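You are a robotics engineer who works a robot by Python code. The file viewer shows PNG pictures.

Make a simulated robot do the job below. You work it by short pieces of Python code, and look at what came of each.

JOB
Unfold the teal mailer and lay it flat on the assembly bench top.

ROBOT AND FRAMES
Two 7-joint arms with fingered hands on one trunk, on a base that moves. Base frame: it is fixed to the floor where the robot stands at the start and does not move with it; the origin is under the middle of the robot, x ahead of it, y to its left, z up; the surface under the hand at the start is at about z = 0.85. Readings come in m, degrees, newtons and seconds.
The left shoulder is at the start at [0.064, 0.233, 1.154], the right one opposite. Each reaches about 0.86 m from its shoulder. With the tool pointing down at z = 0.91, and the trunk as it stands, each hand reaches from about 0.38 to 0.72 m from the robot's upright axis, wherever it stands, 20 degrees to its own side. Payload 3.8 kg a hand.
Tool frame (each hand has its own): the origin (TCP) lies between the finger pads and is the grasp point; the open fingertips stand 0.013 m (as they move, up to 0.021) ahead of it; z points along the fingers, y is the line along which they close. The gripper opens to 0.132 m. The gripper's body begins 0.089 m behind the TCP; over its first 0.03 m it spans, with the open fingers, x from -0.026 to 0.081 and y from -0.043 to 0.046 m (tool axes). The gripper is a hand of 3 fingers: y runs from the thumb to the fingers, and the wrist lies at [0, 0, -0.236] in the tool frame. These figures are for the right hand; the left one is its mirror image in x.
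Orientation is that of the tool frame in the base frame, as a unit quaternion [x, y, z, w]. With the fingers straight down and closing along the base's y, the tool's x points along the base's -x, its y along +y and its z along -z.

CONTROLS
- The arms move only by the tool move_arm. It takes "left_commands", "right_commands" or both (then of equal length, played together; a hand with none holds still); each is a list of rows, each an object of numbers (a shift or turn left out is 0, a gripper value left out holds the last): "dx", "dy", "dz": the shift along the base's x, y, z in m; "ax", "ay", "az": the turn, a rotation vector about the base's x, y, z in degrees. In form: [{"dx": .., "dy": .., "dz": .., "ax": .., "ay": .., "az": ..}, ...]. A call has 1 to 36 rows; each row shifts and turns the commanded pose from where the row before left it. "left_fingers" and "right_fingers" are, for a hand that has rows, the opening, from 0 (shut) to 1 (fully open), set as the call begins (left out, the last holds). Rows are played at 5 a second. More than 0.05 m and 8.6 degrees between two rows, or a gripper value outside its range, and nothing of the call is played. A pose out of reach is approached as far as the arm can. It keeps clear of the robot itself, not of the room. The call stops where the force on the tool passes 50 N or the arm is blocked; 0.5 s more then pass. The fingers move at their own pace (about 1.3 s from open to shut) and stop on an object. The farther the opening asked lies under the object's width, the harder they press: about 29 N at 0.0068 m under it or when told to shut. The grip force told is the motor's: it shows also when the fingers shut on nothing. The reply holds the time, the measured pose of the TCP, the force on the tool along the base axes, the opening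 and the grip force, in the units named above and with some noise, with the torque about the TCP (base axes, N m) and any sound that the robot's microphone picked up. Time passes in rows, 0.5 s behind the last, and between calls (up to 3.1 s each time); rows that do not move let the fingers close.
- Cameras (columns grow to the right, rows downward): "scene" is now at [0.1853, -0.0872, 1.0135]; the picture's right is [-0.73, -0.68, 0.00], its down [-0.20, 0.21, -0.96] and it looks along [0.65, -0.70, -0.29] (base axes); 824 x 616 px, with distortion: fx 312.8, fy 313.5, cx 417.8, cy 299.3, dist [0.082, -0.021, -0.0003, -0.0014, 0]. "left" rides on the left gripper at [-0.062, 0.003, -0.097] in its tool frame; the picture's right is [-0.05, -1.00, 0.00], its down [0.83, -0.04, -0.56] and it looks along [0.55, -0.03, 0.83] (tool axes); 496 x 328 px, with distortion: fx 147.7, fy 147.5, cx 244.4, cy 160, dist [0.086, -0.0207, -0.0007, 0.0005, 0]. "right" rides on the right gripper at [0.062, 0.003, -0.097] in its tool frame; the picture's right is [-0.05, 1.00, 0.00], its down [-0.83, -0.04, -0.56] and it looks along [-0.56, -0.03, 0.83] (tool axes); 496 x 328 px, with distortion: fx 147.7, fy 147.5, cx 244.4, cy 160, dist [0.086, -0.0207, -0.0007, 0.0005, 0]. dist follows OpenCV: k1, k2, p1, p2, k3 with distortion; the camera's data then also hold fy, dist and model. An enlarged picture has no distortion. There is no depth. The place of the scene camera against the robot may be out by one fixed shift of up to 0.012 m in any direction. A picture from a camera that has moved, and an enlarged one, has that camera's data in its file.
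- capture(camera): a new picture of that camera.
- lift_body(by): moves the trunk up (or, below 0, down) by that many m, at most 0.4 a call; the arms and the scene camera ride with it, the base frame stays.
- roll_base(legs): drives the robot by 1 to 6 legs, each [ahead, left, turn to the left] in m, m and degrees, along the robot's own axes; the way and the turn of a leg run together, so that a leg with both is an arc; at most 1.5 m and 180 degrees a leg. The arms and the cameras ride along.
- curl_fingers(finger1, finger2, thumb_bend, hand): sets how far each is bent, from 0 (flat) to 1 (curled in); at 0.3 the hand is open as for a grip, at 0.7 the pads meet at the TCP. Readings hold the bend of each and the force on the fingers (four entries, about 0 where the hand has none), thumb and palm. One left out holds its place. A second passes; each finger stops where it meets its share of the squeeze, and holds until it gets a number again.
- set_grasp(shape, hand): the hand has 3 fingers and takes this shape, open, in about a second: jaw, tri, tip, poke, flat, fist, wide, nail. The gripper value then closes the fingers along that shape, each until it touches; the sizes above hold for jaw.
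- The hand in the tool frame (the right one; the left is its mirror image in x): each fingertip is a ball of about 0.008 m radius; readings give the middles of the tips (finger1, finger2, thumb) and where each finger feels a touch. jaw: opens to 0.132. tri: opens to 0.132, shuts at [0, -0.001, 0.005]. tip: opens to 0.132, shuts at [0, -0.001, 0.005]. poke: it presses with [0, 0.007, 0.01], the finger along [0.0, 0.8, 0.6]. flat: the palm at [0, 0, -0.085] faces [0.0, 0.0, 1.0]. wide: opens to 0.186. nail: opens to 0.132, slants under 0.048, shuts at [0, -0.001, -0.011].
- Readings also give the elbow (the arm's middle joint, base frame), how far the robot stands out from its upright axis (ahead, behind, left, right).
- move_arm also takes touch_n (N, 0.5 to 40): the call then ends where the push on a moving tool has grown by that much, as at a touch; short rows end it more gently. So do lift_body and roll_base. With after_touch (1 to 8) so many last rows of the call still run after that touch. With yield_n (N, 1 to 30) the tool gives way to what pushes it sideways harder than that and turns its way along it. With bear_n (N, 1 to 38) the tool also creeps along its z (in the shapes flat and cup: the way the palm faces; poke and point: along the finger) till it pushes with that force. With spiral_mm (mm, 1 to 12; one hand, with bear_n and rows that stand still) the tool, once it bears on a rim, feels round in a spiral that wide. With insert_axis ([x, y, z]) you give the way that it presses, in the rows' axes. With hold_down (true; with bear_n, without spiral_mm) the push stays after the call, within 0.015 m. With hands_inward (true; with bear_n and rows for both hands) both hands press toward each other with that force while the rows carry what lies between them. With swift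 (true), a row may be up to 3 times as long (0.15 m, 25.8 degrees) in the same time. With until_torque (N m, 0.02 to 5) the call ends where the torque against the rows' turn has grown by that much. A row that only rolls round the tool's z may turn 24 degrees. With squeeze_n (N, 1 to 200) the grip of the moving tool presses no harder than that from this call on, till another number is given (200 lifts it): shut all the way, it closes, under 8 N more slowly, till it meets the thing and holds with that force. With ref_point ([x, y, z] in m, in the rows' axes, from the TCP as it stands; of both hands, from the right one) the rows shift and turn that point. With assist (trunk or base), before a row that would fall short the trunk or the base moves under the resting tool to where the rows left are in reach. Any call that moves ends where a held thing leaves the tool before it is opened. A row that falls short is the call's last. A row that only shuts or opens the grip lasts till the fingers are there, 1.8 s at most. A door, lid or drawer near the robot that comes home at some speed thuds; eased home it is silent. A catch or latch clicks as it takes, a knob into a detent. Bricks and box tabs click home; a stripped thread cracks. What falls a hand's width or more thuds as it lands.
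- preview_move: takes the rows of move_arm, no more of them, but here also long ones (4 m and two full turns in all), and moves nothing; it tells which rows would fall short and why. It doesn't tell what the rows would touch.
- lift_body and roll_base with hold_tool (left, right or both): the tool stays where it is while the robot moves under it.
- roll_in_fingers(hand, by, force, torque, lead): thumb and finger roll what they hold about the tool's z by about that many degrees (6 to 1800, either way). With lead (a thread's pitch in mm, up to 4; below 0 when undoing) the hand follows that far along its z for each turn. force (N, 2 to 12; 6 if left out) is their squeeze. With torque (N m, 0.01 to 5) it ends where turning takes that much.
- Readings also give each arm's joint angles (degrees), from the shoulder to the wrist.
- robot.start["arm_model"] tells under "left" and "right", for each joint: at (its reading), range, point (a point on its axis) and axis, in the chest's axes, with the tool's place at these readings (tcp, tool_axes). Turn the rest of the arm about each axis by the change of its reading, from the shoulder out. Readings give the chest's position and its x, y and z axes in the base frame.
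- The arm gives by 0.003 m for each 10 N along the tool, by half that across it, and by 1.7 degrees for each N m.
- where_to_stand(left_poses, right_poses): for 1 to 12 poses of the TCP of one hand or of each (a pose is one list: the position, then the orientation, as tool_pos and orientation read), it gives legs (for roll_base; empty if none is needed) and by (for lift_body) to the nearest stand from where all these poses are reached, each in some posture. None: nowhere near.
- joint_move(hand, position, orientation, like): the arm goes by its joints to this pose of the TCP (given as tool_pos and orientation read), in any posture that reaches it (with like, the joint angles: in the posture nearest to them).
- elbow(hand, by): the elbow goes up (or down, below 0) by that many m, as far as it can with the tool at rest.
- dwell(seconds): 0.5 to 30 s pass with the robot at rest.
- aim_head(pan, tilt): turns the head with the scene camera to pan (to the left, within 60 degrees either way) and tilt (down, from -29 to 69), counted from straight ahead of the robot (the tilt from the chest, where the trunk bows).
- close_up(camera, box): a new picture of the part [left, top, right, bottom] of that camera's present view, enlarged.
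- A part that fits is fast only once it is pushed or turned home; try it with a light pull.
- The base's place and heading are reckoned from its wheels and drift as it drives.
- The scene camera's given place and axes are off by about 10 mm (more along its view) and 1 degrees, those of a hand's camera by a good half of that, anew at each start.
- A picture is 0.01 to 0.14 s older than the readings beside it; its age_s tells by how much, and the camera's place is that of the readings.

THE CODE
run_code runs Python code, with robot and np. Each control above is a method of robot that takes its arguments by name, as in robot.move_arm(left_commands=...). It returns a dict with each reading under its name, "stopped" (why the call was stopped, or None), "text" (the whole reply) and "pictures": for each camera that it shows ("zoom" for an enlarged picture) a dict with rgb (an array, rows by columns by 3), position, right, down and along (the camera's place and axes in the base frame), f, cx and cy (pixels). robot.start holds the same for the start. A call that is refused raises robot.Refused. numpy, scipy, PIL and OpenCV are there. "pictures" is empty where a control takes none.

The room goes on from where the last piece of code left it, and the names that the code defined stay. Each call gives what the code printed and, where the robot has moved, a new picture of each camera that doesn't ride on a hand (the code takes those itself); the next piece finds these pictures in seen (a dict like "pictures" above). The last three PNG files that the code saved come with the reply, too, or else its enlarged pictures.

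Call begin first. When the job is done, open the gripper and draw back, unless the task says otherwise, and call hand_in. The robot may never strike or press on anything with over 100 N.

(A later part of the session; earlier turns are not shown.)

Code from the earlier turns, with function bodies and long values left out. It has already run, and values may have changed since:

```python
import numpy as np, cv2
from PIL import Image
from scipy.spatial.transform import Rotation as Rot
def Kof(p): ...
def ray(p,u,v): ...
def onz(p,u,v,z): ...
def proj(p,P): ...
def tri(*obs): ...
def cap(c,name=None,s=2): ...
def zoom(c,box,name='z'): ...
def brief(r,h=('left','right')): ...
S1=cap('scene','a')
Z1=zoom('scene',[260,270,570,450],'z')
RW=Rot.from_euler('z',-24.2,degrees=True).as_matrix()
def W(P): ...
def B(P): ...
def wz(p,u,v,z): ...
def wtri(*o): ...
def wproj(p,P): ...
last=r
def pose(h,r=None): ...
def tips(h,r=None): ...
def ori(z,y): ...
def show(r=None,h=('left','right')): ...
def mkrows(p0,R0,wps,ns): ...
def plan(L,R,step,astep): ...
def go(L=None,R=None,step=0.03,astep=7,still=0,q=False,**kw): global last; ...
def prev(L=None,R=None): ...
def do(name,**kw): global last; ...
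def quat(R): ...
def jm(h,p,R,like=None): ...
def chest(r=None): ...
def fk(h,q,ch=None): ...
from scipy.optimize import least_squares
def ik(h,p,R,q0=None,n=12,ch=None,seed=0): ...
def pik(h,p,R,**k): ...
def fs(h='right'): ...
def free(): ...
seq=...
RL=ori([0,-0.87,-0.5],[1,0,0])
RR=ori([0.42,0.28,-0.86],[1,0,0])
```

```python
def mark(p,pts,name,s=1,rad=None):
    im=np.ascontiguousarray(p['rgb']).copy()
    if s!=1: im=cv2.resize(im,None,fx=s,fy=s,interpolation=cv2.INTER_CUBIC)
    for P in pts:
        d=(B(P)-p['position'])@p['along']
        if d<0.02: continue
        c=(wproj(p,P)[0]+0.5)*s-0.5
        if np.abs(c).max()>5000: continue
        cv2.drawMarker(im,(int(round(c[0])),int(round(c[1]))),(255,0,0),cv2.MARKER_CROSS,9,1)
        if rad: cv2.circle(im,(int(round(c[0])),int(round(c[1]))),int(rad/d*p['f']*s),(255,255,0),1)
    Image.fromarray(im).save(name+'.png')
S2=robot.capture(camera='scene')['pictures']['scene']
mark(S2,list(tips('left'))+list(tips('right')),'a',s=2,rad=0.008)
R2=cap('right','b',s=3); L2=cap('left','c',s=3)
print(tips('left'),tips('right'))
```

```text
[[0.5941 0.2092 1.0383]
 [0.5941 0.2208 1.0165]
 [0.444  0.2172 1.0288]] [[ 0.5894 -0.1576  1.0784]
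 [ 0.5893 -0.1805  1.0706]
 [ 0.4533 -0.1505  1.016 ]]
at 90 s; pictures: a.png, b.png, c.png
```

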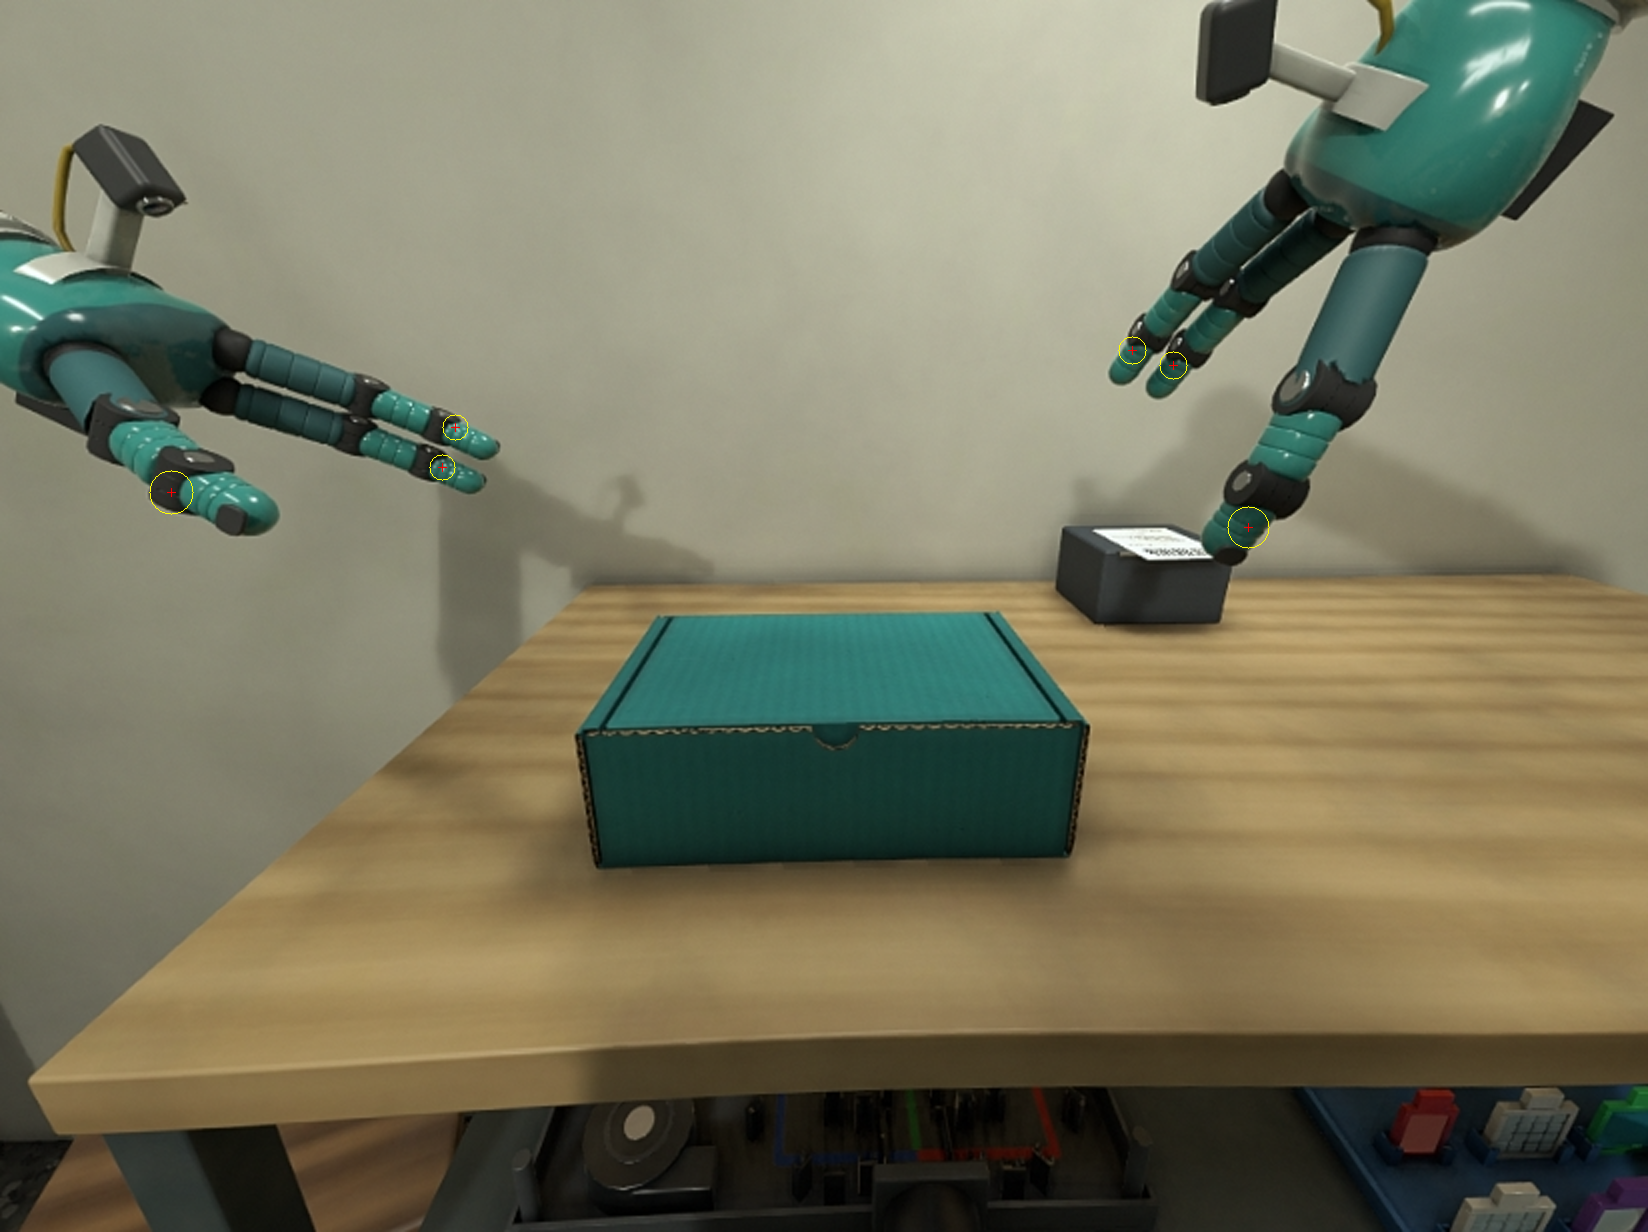

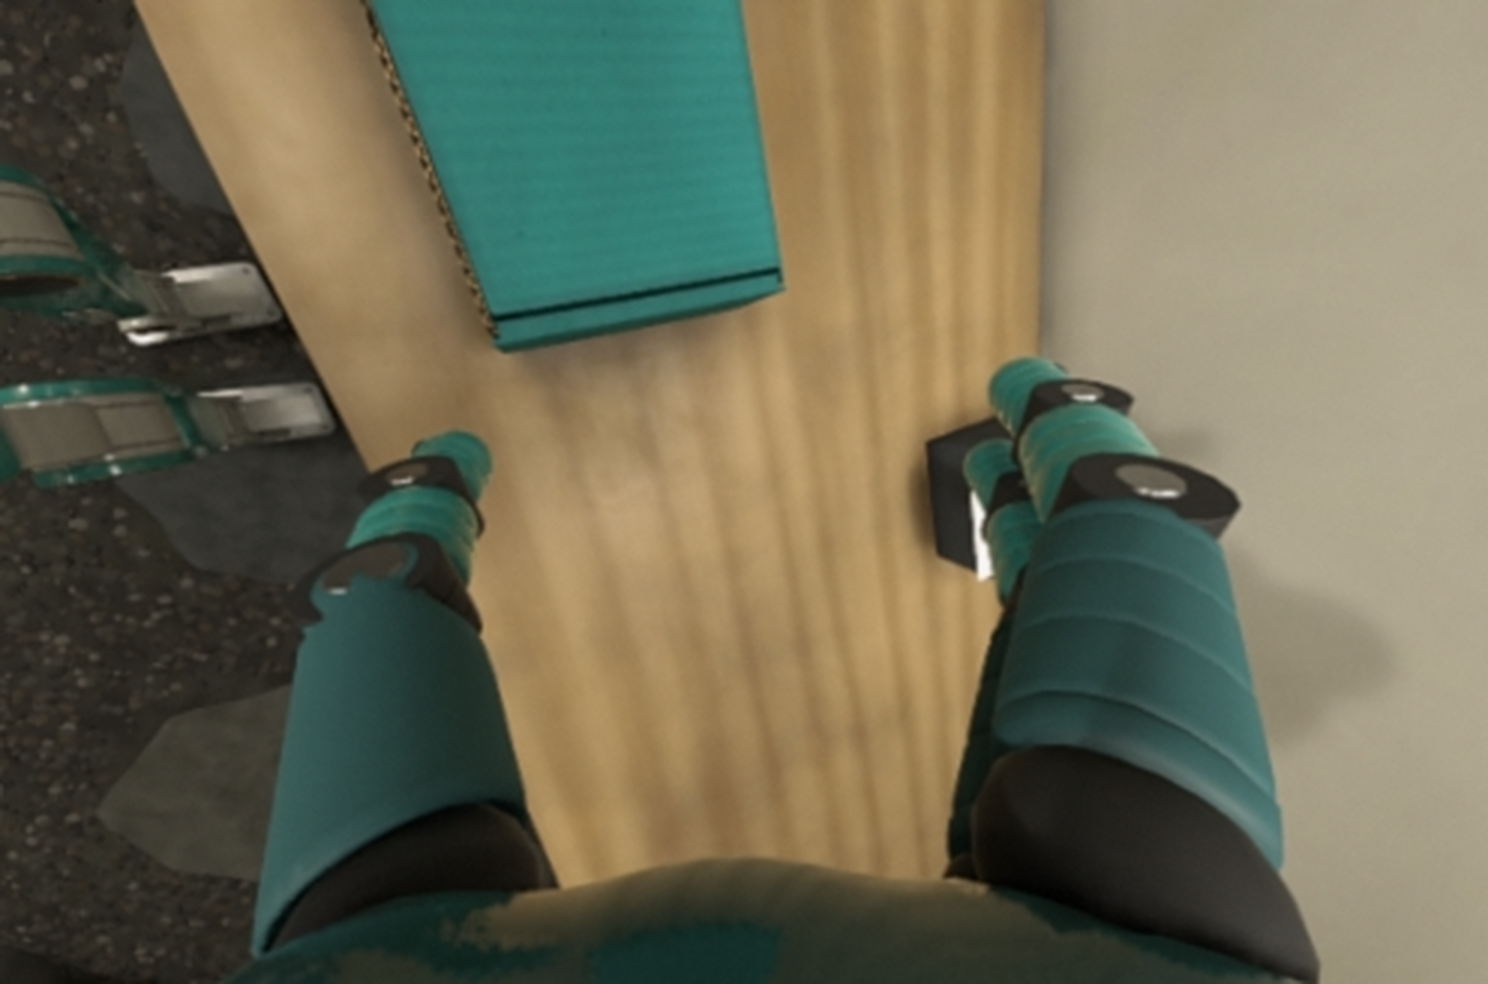

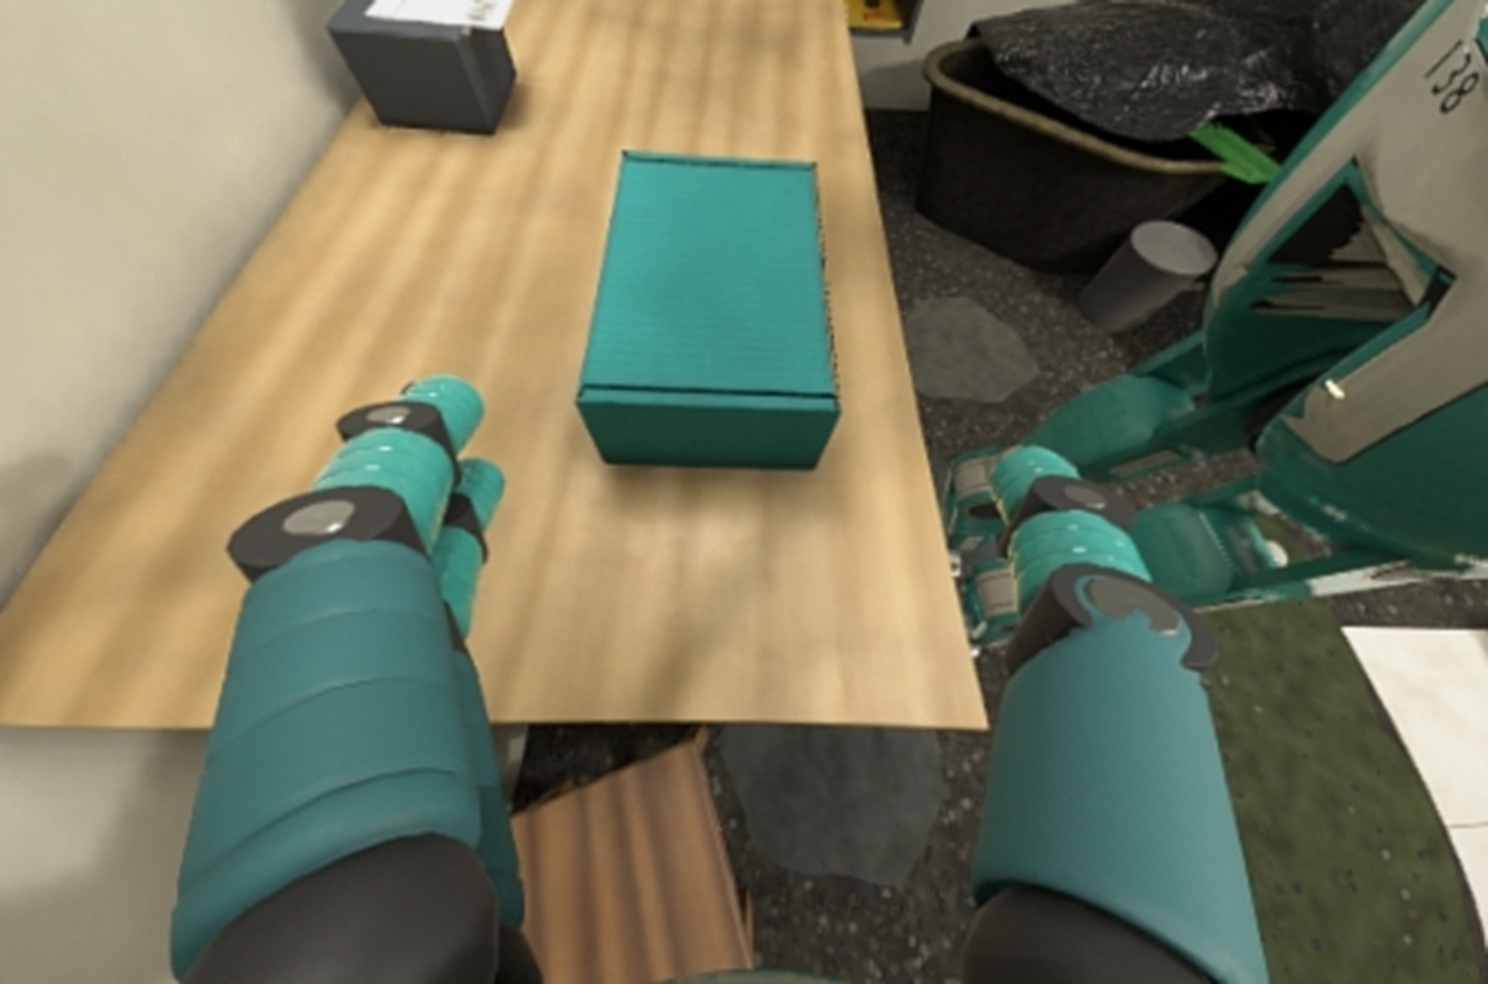

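```python
OBS=[]  # (pic, u, v, point)
tl,tr=tips('left'),tips('right')
for P,uv in zip(list(tl)+list(tr),[(483,443),(469,478),(249,507),(1124,370),(1161,383),(1226,537)]): OBS.append((S2,(uv[0]+.5)/2-.5,(uv[1]+.5)/2-.5,P))
do('set_grasp',hand='left',shape='wide')
go(L=([0.54,0.16,0.93],None),R=([0.50,-0.03,0.995],None))
do('dwell',seconds=1)
S3=robot.capture(camera='scene')['pictures']['scene']; tl3,tr3=tips('left'),tips('right')
print(tl3,tr3,last['left_fingertips'])
Z3=robot.close_up(camera='scene',box=[100,230,340,410])['pictures']['zoom'];mark(Z3,tl3,'a',rad=0.008)
Z4=robot.close_up(camera='scene',box=[350,220,590,400])['pictures']['zoom'];mark(Z4,tr3,'b',rad=0.008)
R3=robot.capture(camera='right')['pictures']['right'];mark(R3,tr3,'c',s=3,rad=0.008)
L3=robot.capture(camera='left')['pictures']['left']
```

```text
t=92.7 stop=None
 left: p=[0.5407 0.1576 0.9292] z=[-0.   -0.87 -0.5 ] y=[ 1. -0. -0.] F=[ 0.4 -0.2 -1.1] w=0.1858 ff=[0.0, 0.0, 0.1, 0.0, 0.1, 0.0] q=[51, 44, -25, 66, 112, -81, 13]
 right: p=[ 0.5006 -0.0282  0.9961] z=[ 0.42  0.28 -0.86] y=[ 0.91 -0.14  0.4 ] F=[-0.6  0.3 -0.7] w=0.1312 ff=[0.1, 0.0, 0.0, 0.0, 0.0, 0.0] q=[78, 45, -57, 111, 63, -79, 84]
  # left joints allow a turn about the tool's z of: [180.0, -170.0]
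  # right joints allow a turn about the tool's z of: [120.0, -270.0]
[[0.6409 0.1657 0.945 ]
 [0.6409 0.1766 0.9247]
 [0.4383 0.174  0.9374]] [[ 0.5697 -0.0256  1.0248]
 [ 0.5696 -0.0485  1.0169]
 [ 0.4336 -0.0183  0.9625]] [[-0.0112, 0.102, -0.0124], [0.0118, 0.1021, -0.0117], [0.0001, -0.1006, -0.0156]]
at 94 s; pictures: scene, a.png, b.png, c.png
```

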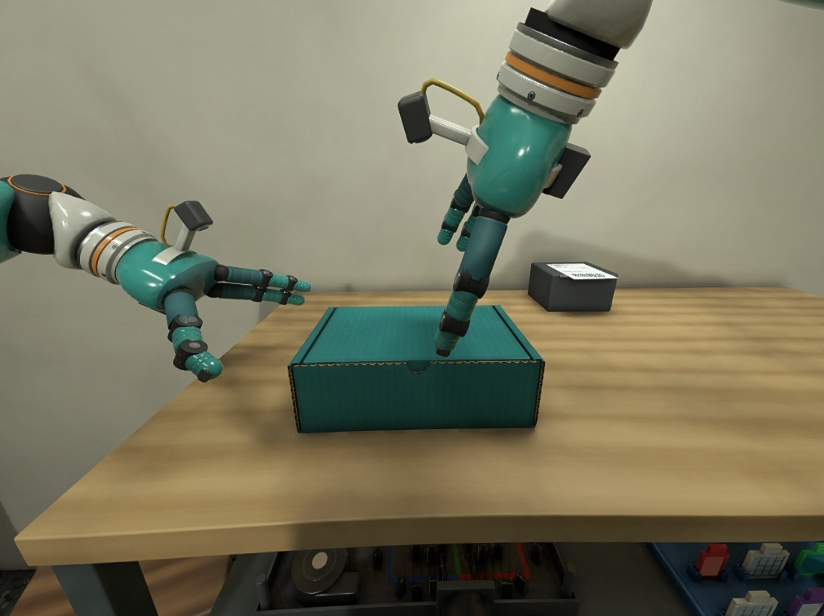

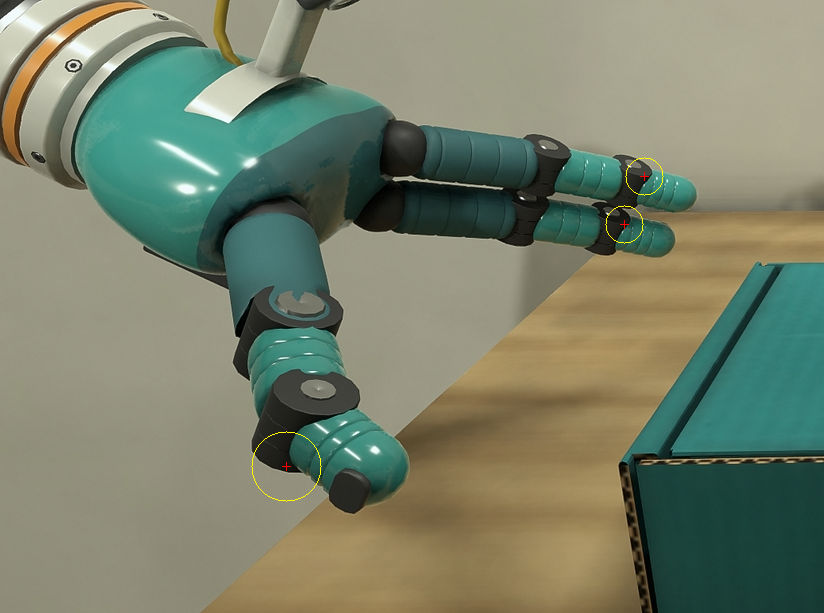

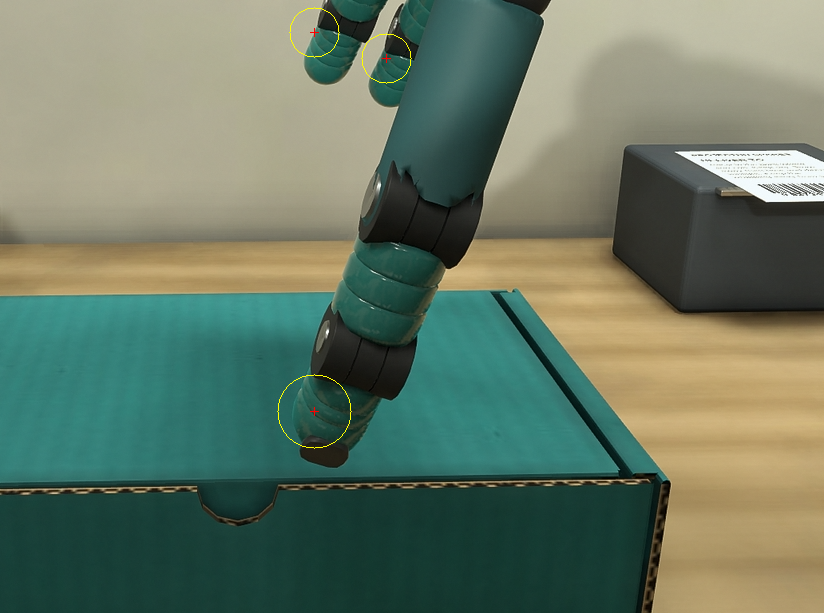

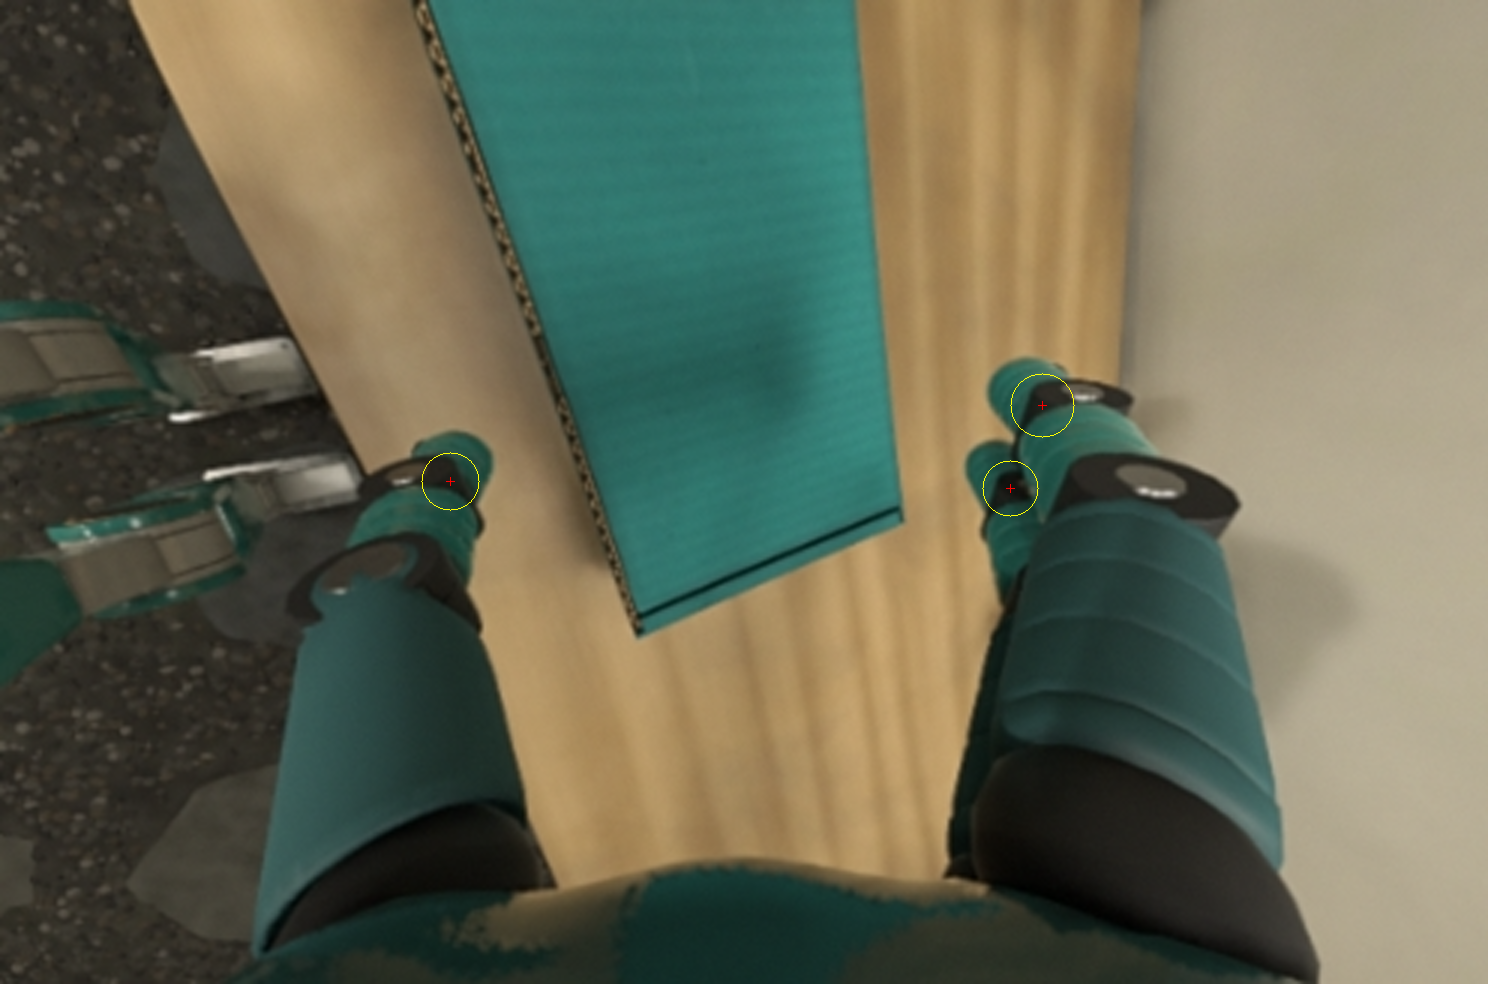

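```python
for P,uv in zip(tl3,[(679,193),(657,239),(373,467)]): OBS.append((Z3,*uv,P))
for P,uv in zip(tr3,[(327,62),(391,86),(328,427)]): OBS.append((Z4,*uv,P))
dirs=[RL[:,2]]*3+[RR[:,2]]*3+[RL[:,2]]*3+[RR[:,2]]*3
def corr(p,x):
    A=np.stack([p['right'],p['down'],p['along']],1)
    A2=A@Rot.from_rotvec(x[3:6]).as_matrix()
    q=dict(p);q['position']=p['position']+A@x[:3];q['right'],q['down'],q['along']=A2.T;return q
def res(x,useoff):
    o=[]
    for (p,u,v,P),d in zip(OBS,dirs):
        o+=list((wproj(corr(p,x),P+d*x[6]*useoff)[0]-[u,v])/p['f']*312)
    return np.r_[o,x[:3]/0.02,x[3:6]/0.02,x[6]/0.01]
for uo in (0,1):
    f=least_squares(res,np.zeros(7),args=(uo,));print(f.x,np.degrees(f.x[3:6]),f.fun[:24].round(1))
    if uo==0: xs0=f.x
    else: xs1=f.x
for xs in (xs0,xs1):
    Zc=corr(Z1,xs)
    print('FLb',wz(Zc,100,497,.85),'FRb',wz(Zc,729,484,.85))
    print('FL',wtri((Zc,70,320),(L2,839/3-.33,404/3-.33)),'FR',wtri((Zc,755,309),(L2,815/3-.33,162/3-.33),(R3,639/3-.33,637/3-.33),(R2,500/3-.33,348/3-.33)))
    print('BL',wtri((Zc,177,165),(L2,578/3-.33,402/3-.33)),'BR',wtri((Zc,636,159),(L2,624/3-.33,151/3-.33),(R3,903/3-.33,522/3-.33),(R2,783/3-.33,289/3-.33)))
```

```text
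[-0.0059 -0.0026 -0.0203  0.0032  0.0018  0.0016  0.    ] [0.185  0.1051 0.0943] [ 1.3  0.4  2.   1.6 -1.   2.7 -0.7  0.7  0.5  1.3  0.6  2.  -1.2 -1.1
 -0.5 -1.2 -1.8 -0.8 -0.6 -1.4  0.5 -1.5  1.  -3.8]
[-0.0077  0.0003 -0.0156  0.0058  0.0066  0.0036  0.0038] [0.3305 0.3753 0.209 ] [ 1.8 -0.4  2.4  1.1 -1.8  1.7 -1.3  0.7 -0.1  1.3  1.2  1.8 -0.3 -1.
  0.3 -0.9 -0.8  0.4 -1.3 -1.3 -0.2 -1.4  0.9 -3.1]
FLb [0.4593 0.1206 0.85  ] FRb [ 0.4652 -0.1143  0.85  ]
FL (array([0.4585, 0.1193, 0.9267]), [0.0015, 0.0015]) FR (array([ 0.4666, -0.112 ,  0.9244]), [0.0025, 0.0049, 0.0043, 0.0028])
BL (array([0.6063, 0.1239, 0.9249]), [0.0, 0.0]) BR (array([ 0.6105, -0.1055,  0.9267]), [0.0026, 0.0019, 0.0044, 0.0009])
FLb [0.46   0.1194 0.85  ] FRb [ 0.4645 -0.1118  0.85  ]
FL (array([0.4583, 0.1181, 0.9257]), [0.0012, 0.0012]) FR (array([ 0.4666, -0.1115,  0.9237]), [0.0012, 0.0051, 0.0037, 0.0029])
BL (array([0.6069, 0.1226, 0.9232]), [0.0, 0.0]) BR (array([ 0.6107, -0.1054,  0.9258]), [0.0024, 0.0025, 0.0041, 0.001])
at 94 s; pictures: none, as the robot has not moved
```

```python
XS=xs1[:6].copy()
def scene(name=None):
    p=corr(robot.capture(camera='scene')['pictures']['scene'],XS)
    if name: Image.fromarray(p['rgb']).save(name+'.png')
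    return p
def zs(box,name='z'):
    return corr(zoom('scene',[int(b) for b in box],name),XS)
def zat(P,w=200,name='z'):
    p=scene();c=wproj(p,P)[0];h=w*0.745
    x0=int(np.clip(c[0]-w/2,0,824-w));y0=int(np.clip(c[1]-h/2,0,616-h))
    return zs([x0,y0,x0+w,y0+int(h)],name)
Sc=corr(S1,XS)
for n,uv in dict(bFL=(10,539),bBL=(292,292),bBR=(785,286),bF=(420,514),bF2=(820,513),prFL=(547,310),prFR=(610,310),prBL=(527,294)).items(): print(n,wz(Sc,*uv,0.85))
Lc=L2
for n,uv in dict(bFL=(987,729),bl=(0,724),bF=(850,0),bB=(357,108)).items(): print(n,wz(Lc,uv[0]/3,uv[1]/3,0.85))
def rz(a): return Rot.from_euler('z',a,degrees=True).as_matrix()
RL2=rz(1.6)@RL
go(L=[([0.533,0.135,0.915],RL2),([0.533,0.101,0.899],RL2)],step=0.01,touch_n=4)
print(tips('left'))
cap('left','b')
```

```text
bFL [0.3712 0.2732 0.85  ]
bBL [0.891  0.2832 0.85  ]
bBR [ 0.9178 -0.8231  0.85  ]
bF [0.3788 0.0024 0.85  ]
bF2 [ 0.3838 -0.2828  0.85  ]
prFL [ 0.7753 -0.2472  0.85  ]
prFR [ 0.7747 -0.3638  0.85  ]
prBL [ 0.8713 -0.2415  0.85  ]
bFL [0.3717 0.2785 0.85  ]
bl [0.8754 0.2845 0.85  ]
bF [ 0.3725 -0.6195  0.85  ]
bB [ 0.9108 -0.2751  0.85  ]
t=96.8 stop=None
 left: p=[0.5339 0.1009 0.9011] z=[ 0.02 -0.87 -0.5 ] y=[ 1.    0.03 -0.  ] F=[-0.4  0.9 -0.2] w=0.1858 ff=[0.5, 0.0, 0.0, 0.1, 0.1, 0.0] q=[48, 39, -28, 72, 107, -73, 17]
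  # left joints allow a turn about the tool's z of: [190.0, -160.0]
[[0.6368 0.1085 0.9168]
 [0.6355 0.1196 0.8964]
 [0.4329 0.1119 0.909 ]]
at 97 s; pictures: scene, b.png
```

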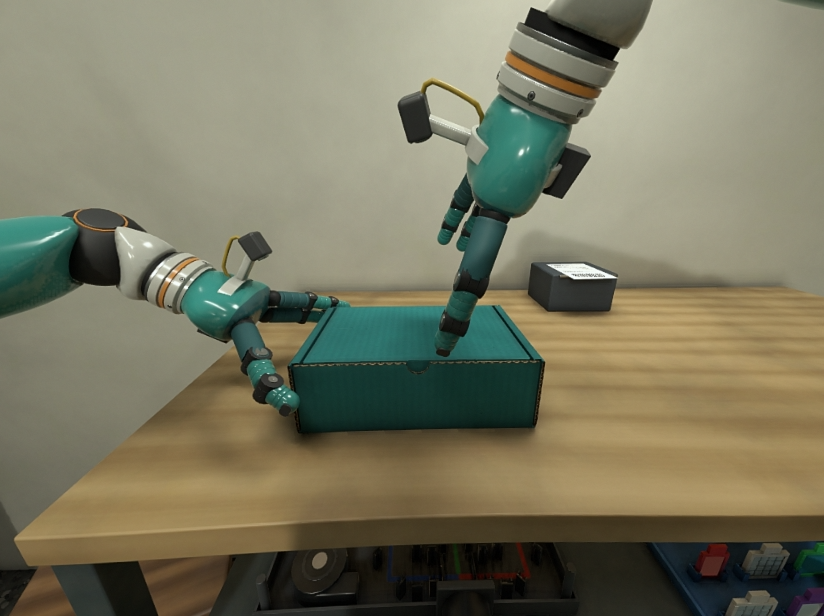

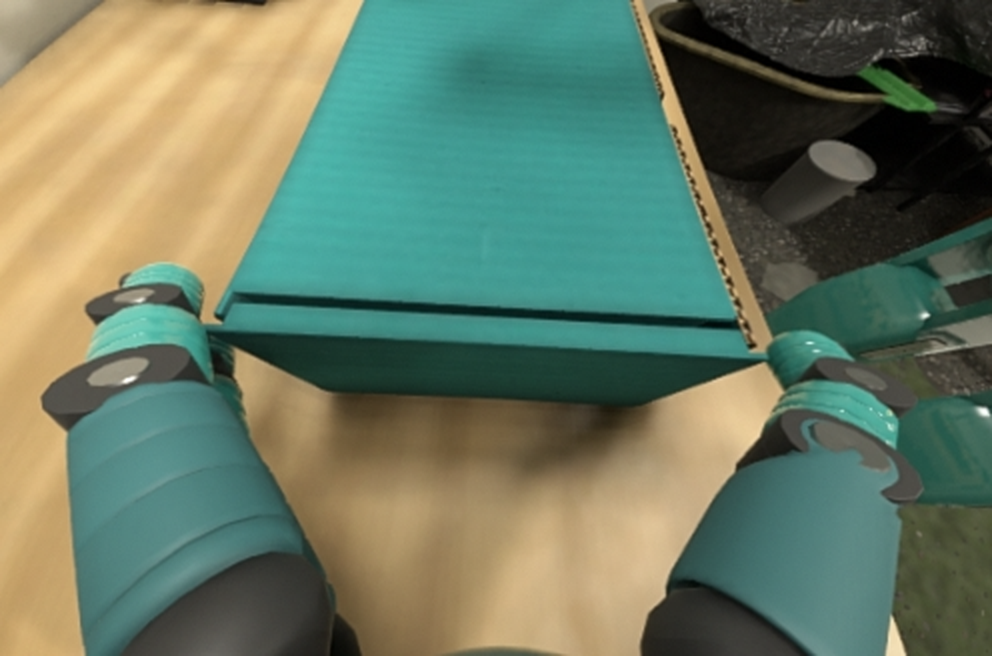

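```python
RL3=rz(1.6)@ori([0,-0.94,-0.34],[1,0,0])
go(L=[([0.5345,0.112,0.899],RL2),([0.5345,0.107,0.897],RL3)],step=0.005,astep=3,touch_n=4)
go(L=(None,None),left_fingers=0.55,squeeze_n=10,still=6)
print(tips('left'),last['left_grip_force'])
print(last['text'])
cap('left','b')
```

```text
t=98.6 stop=None
 left: p=[0.5352 0.1068 0.8942] z=[ 0.03 -0.94 -0.34] y=[1.   0.03 0.  ] F=[-0.1  0.5 -0.1] w=0.1858 ff=[0.0, 0.0, 0.0, 0.1, 0.1, 0.1] q=[46, 36, -23, 64, 114, -75, 7]
  # left joints allow a turn about the tool's z of: [180.0, -180.0]
t=100.9 stop=None
 left: p=[0.5351 0.1067 0.8943] z=[ 0.03 -0.94 -0.34] y=[1.   0.03 0.  ] F=[ 0.2 -0.1  0.5] w=0.1574 ff=[5.0, 3.7, 0.0, 0.0, 8.9, 0.0] q=[46, 36, -23, 64, 114, -75, 7]
  # left joints allow a turn about the tool's z of: [180.0, -180.0]
[[0.6205 0.1069 0.9063]
 [0.6177 0.1137 0.8833]
 [0.4524 0.1047 0.8945]] 10.0
clock: 100.9
left_tool_pos: [0.4286, -0.3577, 0.8943]
left_orientation: [0.682, 0.454, -0.476, 0.319]
left_wrist_force: [0.1, -0.2, 0.5]
left_mean force: [0.22, 0.33, 0.12]
left_moment: [-0.02, -0.03, 0.02]
left_grip_width: 0.1574
left_grip_force: 10.0
left_shape: wide
left_bend: [0.2, 0.22, 0.14]
left_finger forces: [5.0, 3.7, 0.0, 0.0, 8.9, 0.0]
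left_fingertips: [[-0.0118, 0.0854, -0.0019], [0.0121, 0.0828, -0.0005], [-0.0003, -0.0827, -0.0005]]
left_touch: [[-0.0123, 0.0756, -0.0158], [0.0118, 0.076, -0.0073], [-0.0008, -0.0749, -0.0147]]
left_joint angles: [45.7, 35.8, -23.1, 64.5, 113.7, -75.0, 7.1]
left_elbow: [0.2688, 0.0189, 0.989]
right_tool_pos: [0.3416, -0.4669, 0.996]
right_orientation: [0.828, 0.495, 0.245, 0.096]
right_wrist_force: [-0.7, 0.1, -0.1]
right_mean force: [0.0, -0.06, 0.16]
right_moment: [0.01, 0.02, 0.01]
right_grip_width: 0.1312
right_grip_force: 0.1
right_shape: jaw
right_bend: [0.3, 0.3, 0.3]
right_finger forces: [0.1, 0.0, 0.0, 0.0, 0.1, 0.0]
right_fingertips: [[0.012, 0.0739, 0.0053], [-0.0122, 0.0737, 0.0056], [-0.0009, -0.0754, 0.0035]]
right_joint angles: [78.4, 45.3, -57.0, 110.9, 62.9, -79.3, 83.5]
right_elbow: [0.0303, -0.7084, 1.1465]
left joints allow a turn about the tool's z of: [180.0, -180.0]
trunk travel left (down, up): [-0.478, 0.004]
robot x, y, heading: [-0.1034, -0.2356, -24.2]
stands out: [0.63, 0.28, 0.463, 0.441]
chest position: [-0.1175, -0.2327, 1.1802]
chest axes: [[0.9033, -0.4053, -0.1408], [0.4094, 0.9124, 0.0], [0.1284, -0.0576, 0.99]]
head pan, tilt: [0.1, 19.9]
at 101 s; pictures: scene, b.png
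```

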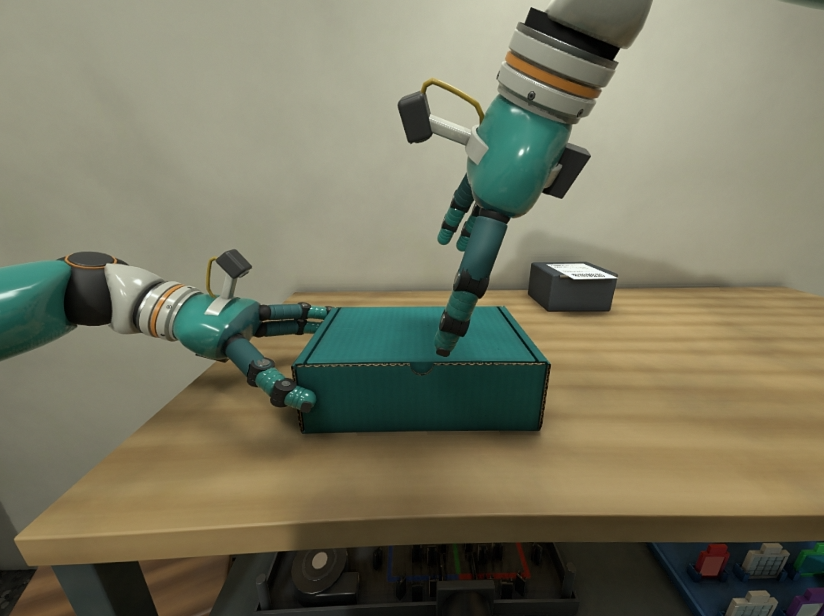

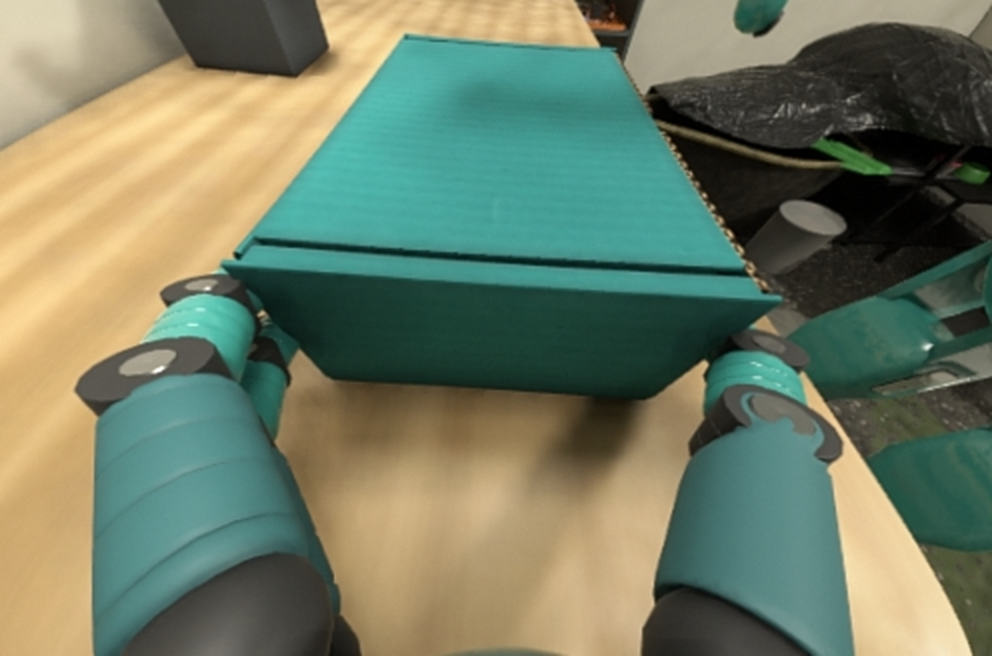

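```python
def onu(p,x,y,u):
    o,r=ray(p,x,y);o=W(o);r=r@RW;return o+r*(u-o[0])/r[0]
def onv(p,x,y,v):
    o,r=ray(p,x,y);o=W(o);r=r@RW;return o+r*(v-o[1])/r[1]
Zn=zat([0.463,0.0,0.92],120,'a')
def tipgo(h,i,P,Rm=None,**kw):
    Rm=pose(h)[1] if Rm is None else Rm
    t=np.array(last[h+'_fingertips'][i])
    return (np.array(P)-Rm@t,Rm)
go(R=[tipgo('right',2,[0.435,0.002,0.94],RR),tipgo('right',2,[0.44,0.002,0.921],RR)],step=0.01,touch_n=3)
print(tips('right'))
Zn2=zat([0.463,0.0,0.92],120,'b');mark(Zn2,[tips('right')[2]],'b',rad=0.008)
cap('right','c')
```

```text
t=103.3 stop=None
 right: p=[ 0.5061 -0.0085  0.9523] z=[ 0.42  0.28 -0.86] y=[ 0.91 -0.13  0.4 ] F=[-1.1  0.2 -0.7] w=0.1312 ff=[0.0, 0.0, 0.0, 0.0, 0.0, 0.1] q=[76, 41, -60, 107, 57, -76, 84]
  # right joints allow a turn about the tool's z of: [150.0, -320.0]
[[ 0.5753 -0.0053  0.9811]
 [ 0.5752 -0.0282  0.9733]
 [ 0.4392  0.0015  0.9187]]
at 103 s; pictures: scene, a.png, b.png, c.png
```

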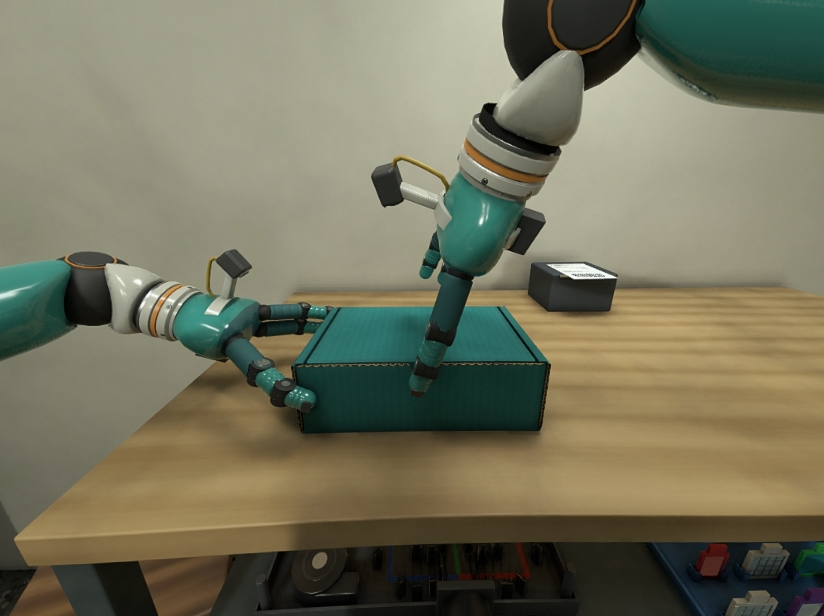

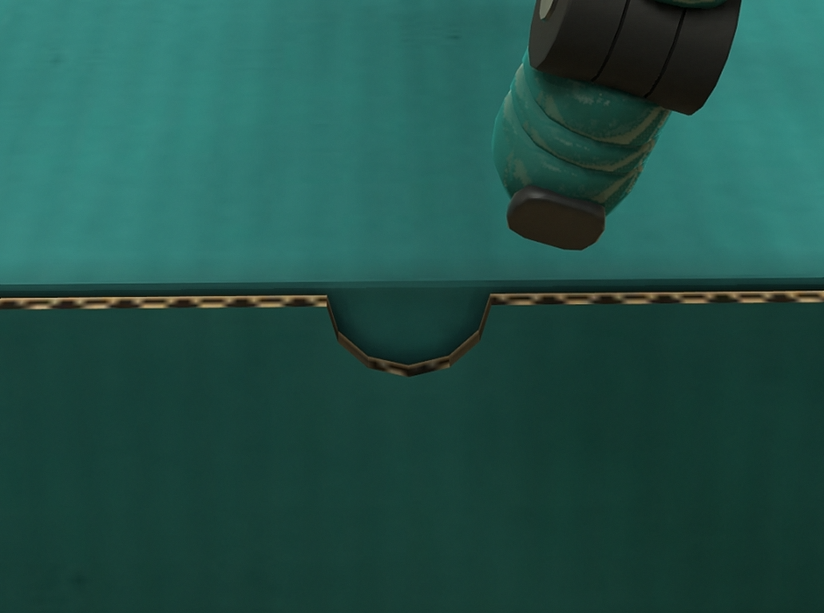

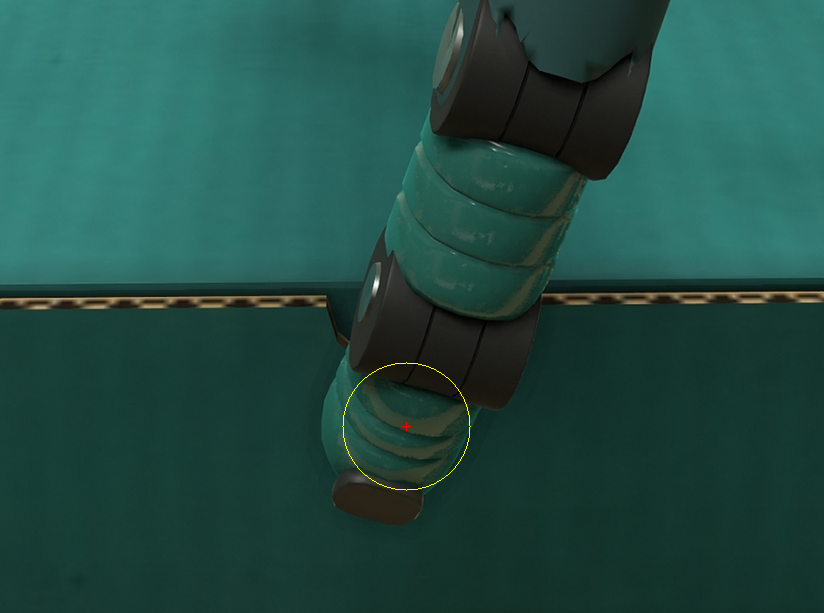

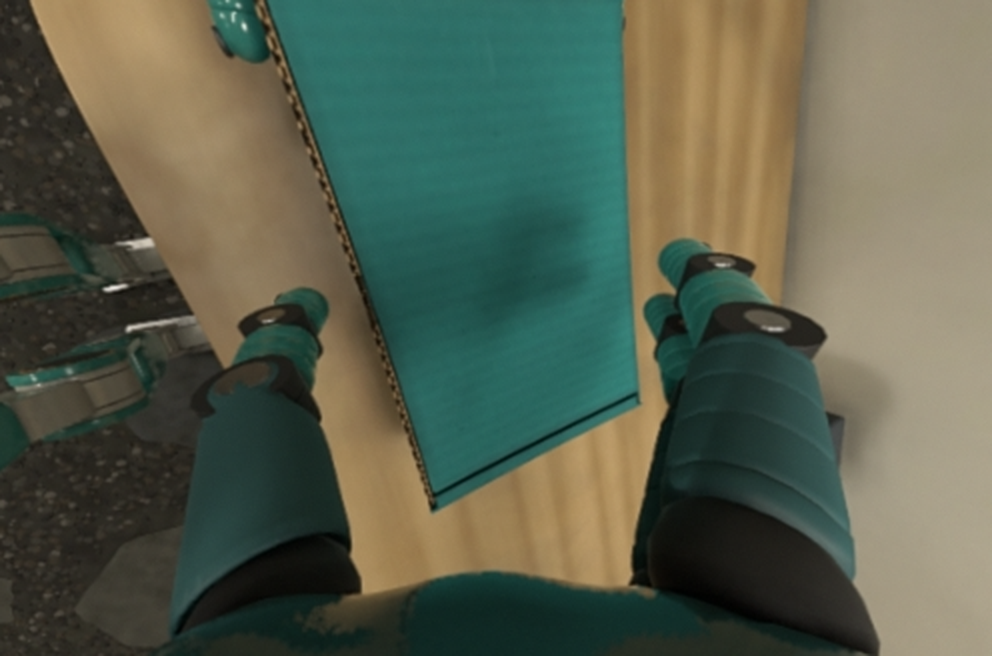

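```python
print('notch',onu(Zn,327,308,0.4635),onu(Zn,491,305,0.4635),onu(Zn,409,376,0.4635))
def ff(h): f=last[h+'_finger forces']; return np.array([f[0],f[1],f[4]])
def probe(h,d,dist,step=0.001,thr=0.6,q=False):
    d=np.array(d,float);d/=np.linalg.norm(d);p0,R0=pose(h);k='L' if h=='left' else 'R'
    for i in range(1,int(round(dist/step))+1):
        go(**{k:(p0+d*step*i,R0)},q=True)
        if ff(h).max()>thr or last['stopped']: break
    if not q: print('probe',h,'tips',tips(h).round(4).tolist(),'ff',ff(h),'touch',touch(h),last['stopped'])
def touch(h):
    t=last.get(h+'_touch')
    if not t: return None
    p,R=pose(h); return [None if (x is None or len(x)==0) else (p+R@np.array(x)).round(4).tolist() for x in t]
go(R=[tipgo('right',2,[0.447,-0.035,0.915],RR)],step=0.01,touch_n=3,q=True)
probe('right',[1,0,0],0.015)
go(R=[tipgo('right',2,[0.447,-0.035,0.915],RR),tipgo('right',2,[0.447,-0.035,0.945],RR),tipgo('right',2,[0.466,-0.035,0.941],RR)],step=0.01,q=True)
probe('right',[0,0,-1],0.015)
go(R=[tipgo('right',2,[0.466,-0.035,0.945],RR)],step=0.01)
```

```text
notch [0.4635 0.0119 0.9206] [ 0.4635 -0.0102  0.921 ] [0.4635 0.0008 0.91  ]
probe right tips [[0.5887, -0.0413, 0.9788], [0.5886, -0.0642, 0.971], [0.4525, -0.0337, 0.9156]] ff [0.  0.  0.9] touch [None, None, [0.4618, -0.0332, 0.9147]] None
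probe right tips [[0.6035, -0.043, 0.9962], [0.6034, -0.0658, 0.9884], [0.4674, -0.0348, 0.9355]] ff [0. 0. 1.] touch [None, None, [0.4648, -0.0365, 0.9254]] None
t=115.5 stop=None
 right: p=[ 0.5326 -0.0461  0.9772] z=[ 0.42  0.28 -0.86] y=[ 0.91 -0.13  0.4 ] F=[ 0.2 -0.1  0.6] w=0.1319 ff=[0.0, 0.0, 0.1, 0.0, 0.0, 0.0] q=[76, 46, -57, 105, 63, -75, 77]
  # right joints allow a turn about the tool's z of: [160.0, -260.0]
at 116 s; pictures: scene
```

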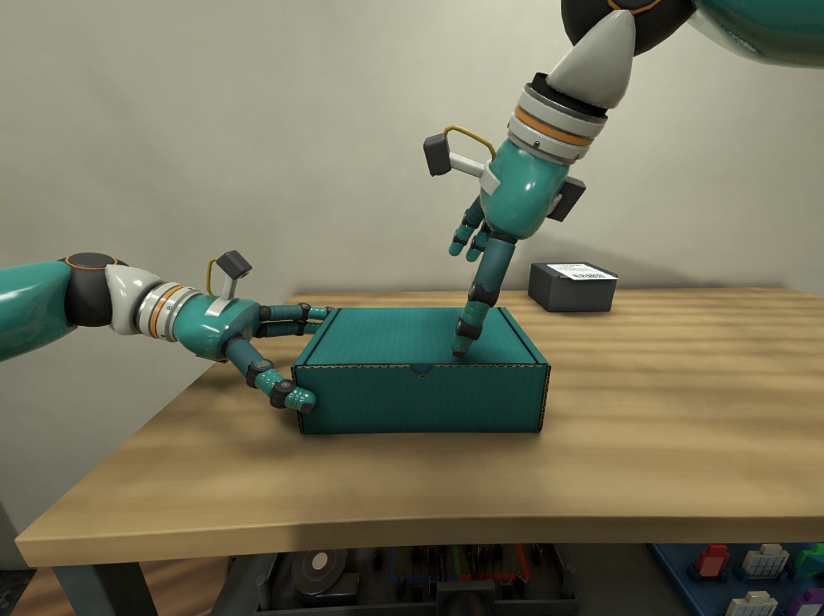

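```python
go(R=[tipgo('right',2,[0.445,-0.001,0.945],RR),tipgo('right',2,[0.449,-0.001,0.9215],RR)],step=0.01,q=True)
probe('right',[1,0,0],0.015)
zat([0.463,0.0,0.92],100,'a')
zoom('left',[250,0,400,110],'b')
show()
```

```text
probe right tips [[0.5925, -0.0072, 0.9868], [0.5925, -0.0301, 0.9791], [0.4561, -0.0003, 0.9239]] ff [0.1 0.  1. ] touch [None, None, [0.4644, -0.0001, 0.9239]] None
t=121.3 stop=None
 left: p=[0.5352 0.1069 0.8942] z=[ 0.03 -0.94 -0.34] y=[1.   0.03 0.  ] F=[-0.2 -0.2  1.1] w=0.1579 ff=[4.9, 3.9, 0.0, 0.0, 8.1, 0.0] q=[46, 36, -23, 64, 114, -75, 7]
 right: p=[ 0.5234 -0.0107  0.9578] z=[ 0.42  0.28 -0.86] y=[ 0.91 -0.13  0.4 ] F=[-0.6 -0.3  0.8] w=0.1319 ff=[0.1, 0.0, 0.0, 0.1, 1.0, 0.0] q=[77, 40, -60, 103, 59, -75, 81]
  # right joints allow a turn about the tool's z of: [150.0, -270.0]
at 121 s; pictures: scene, a.png, b.png
```

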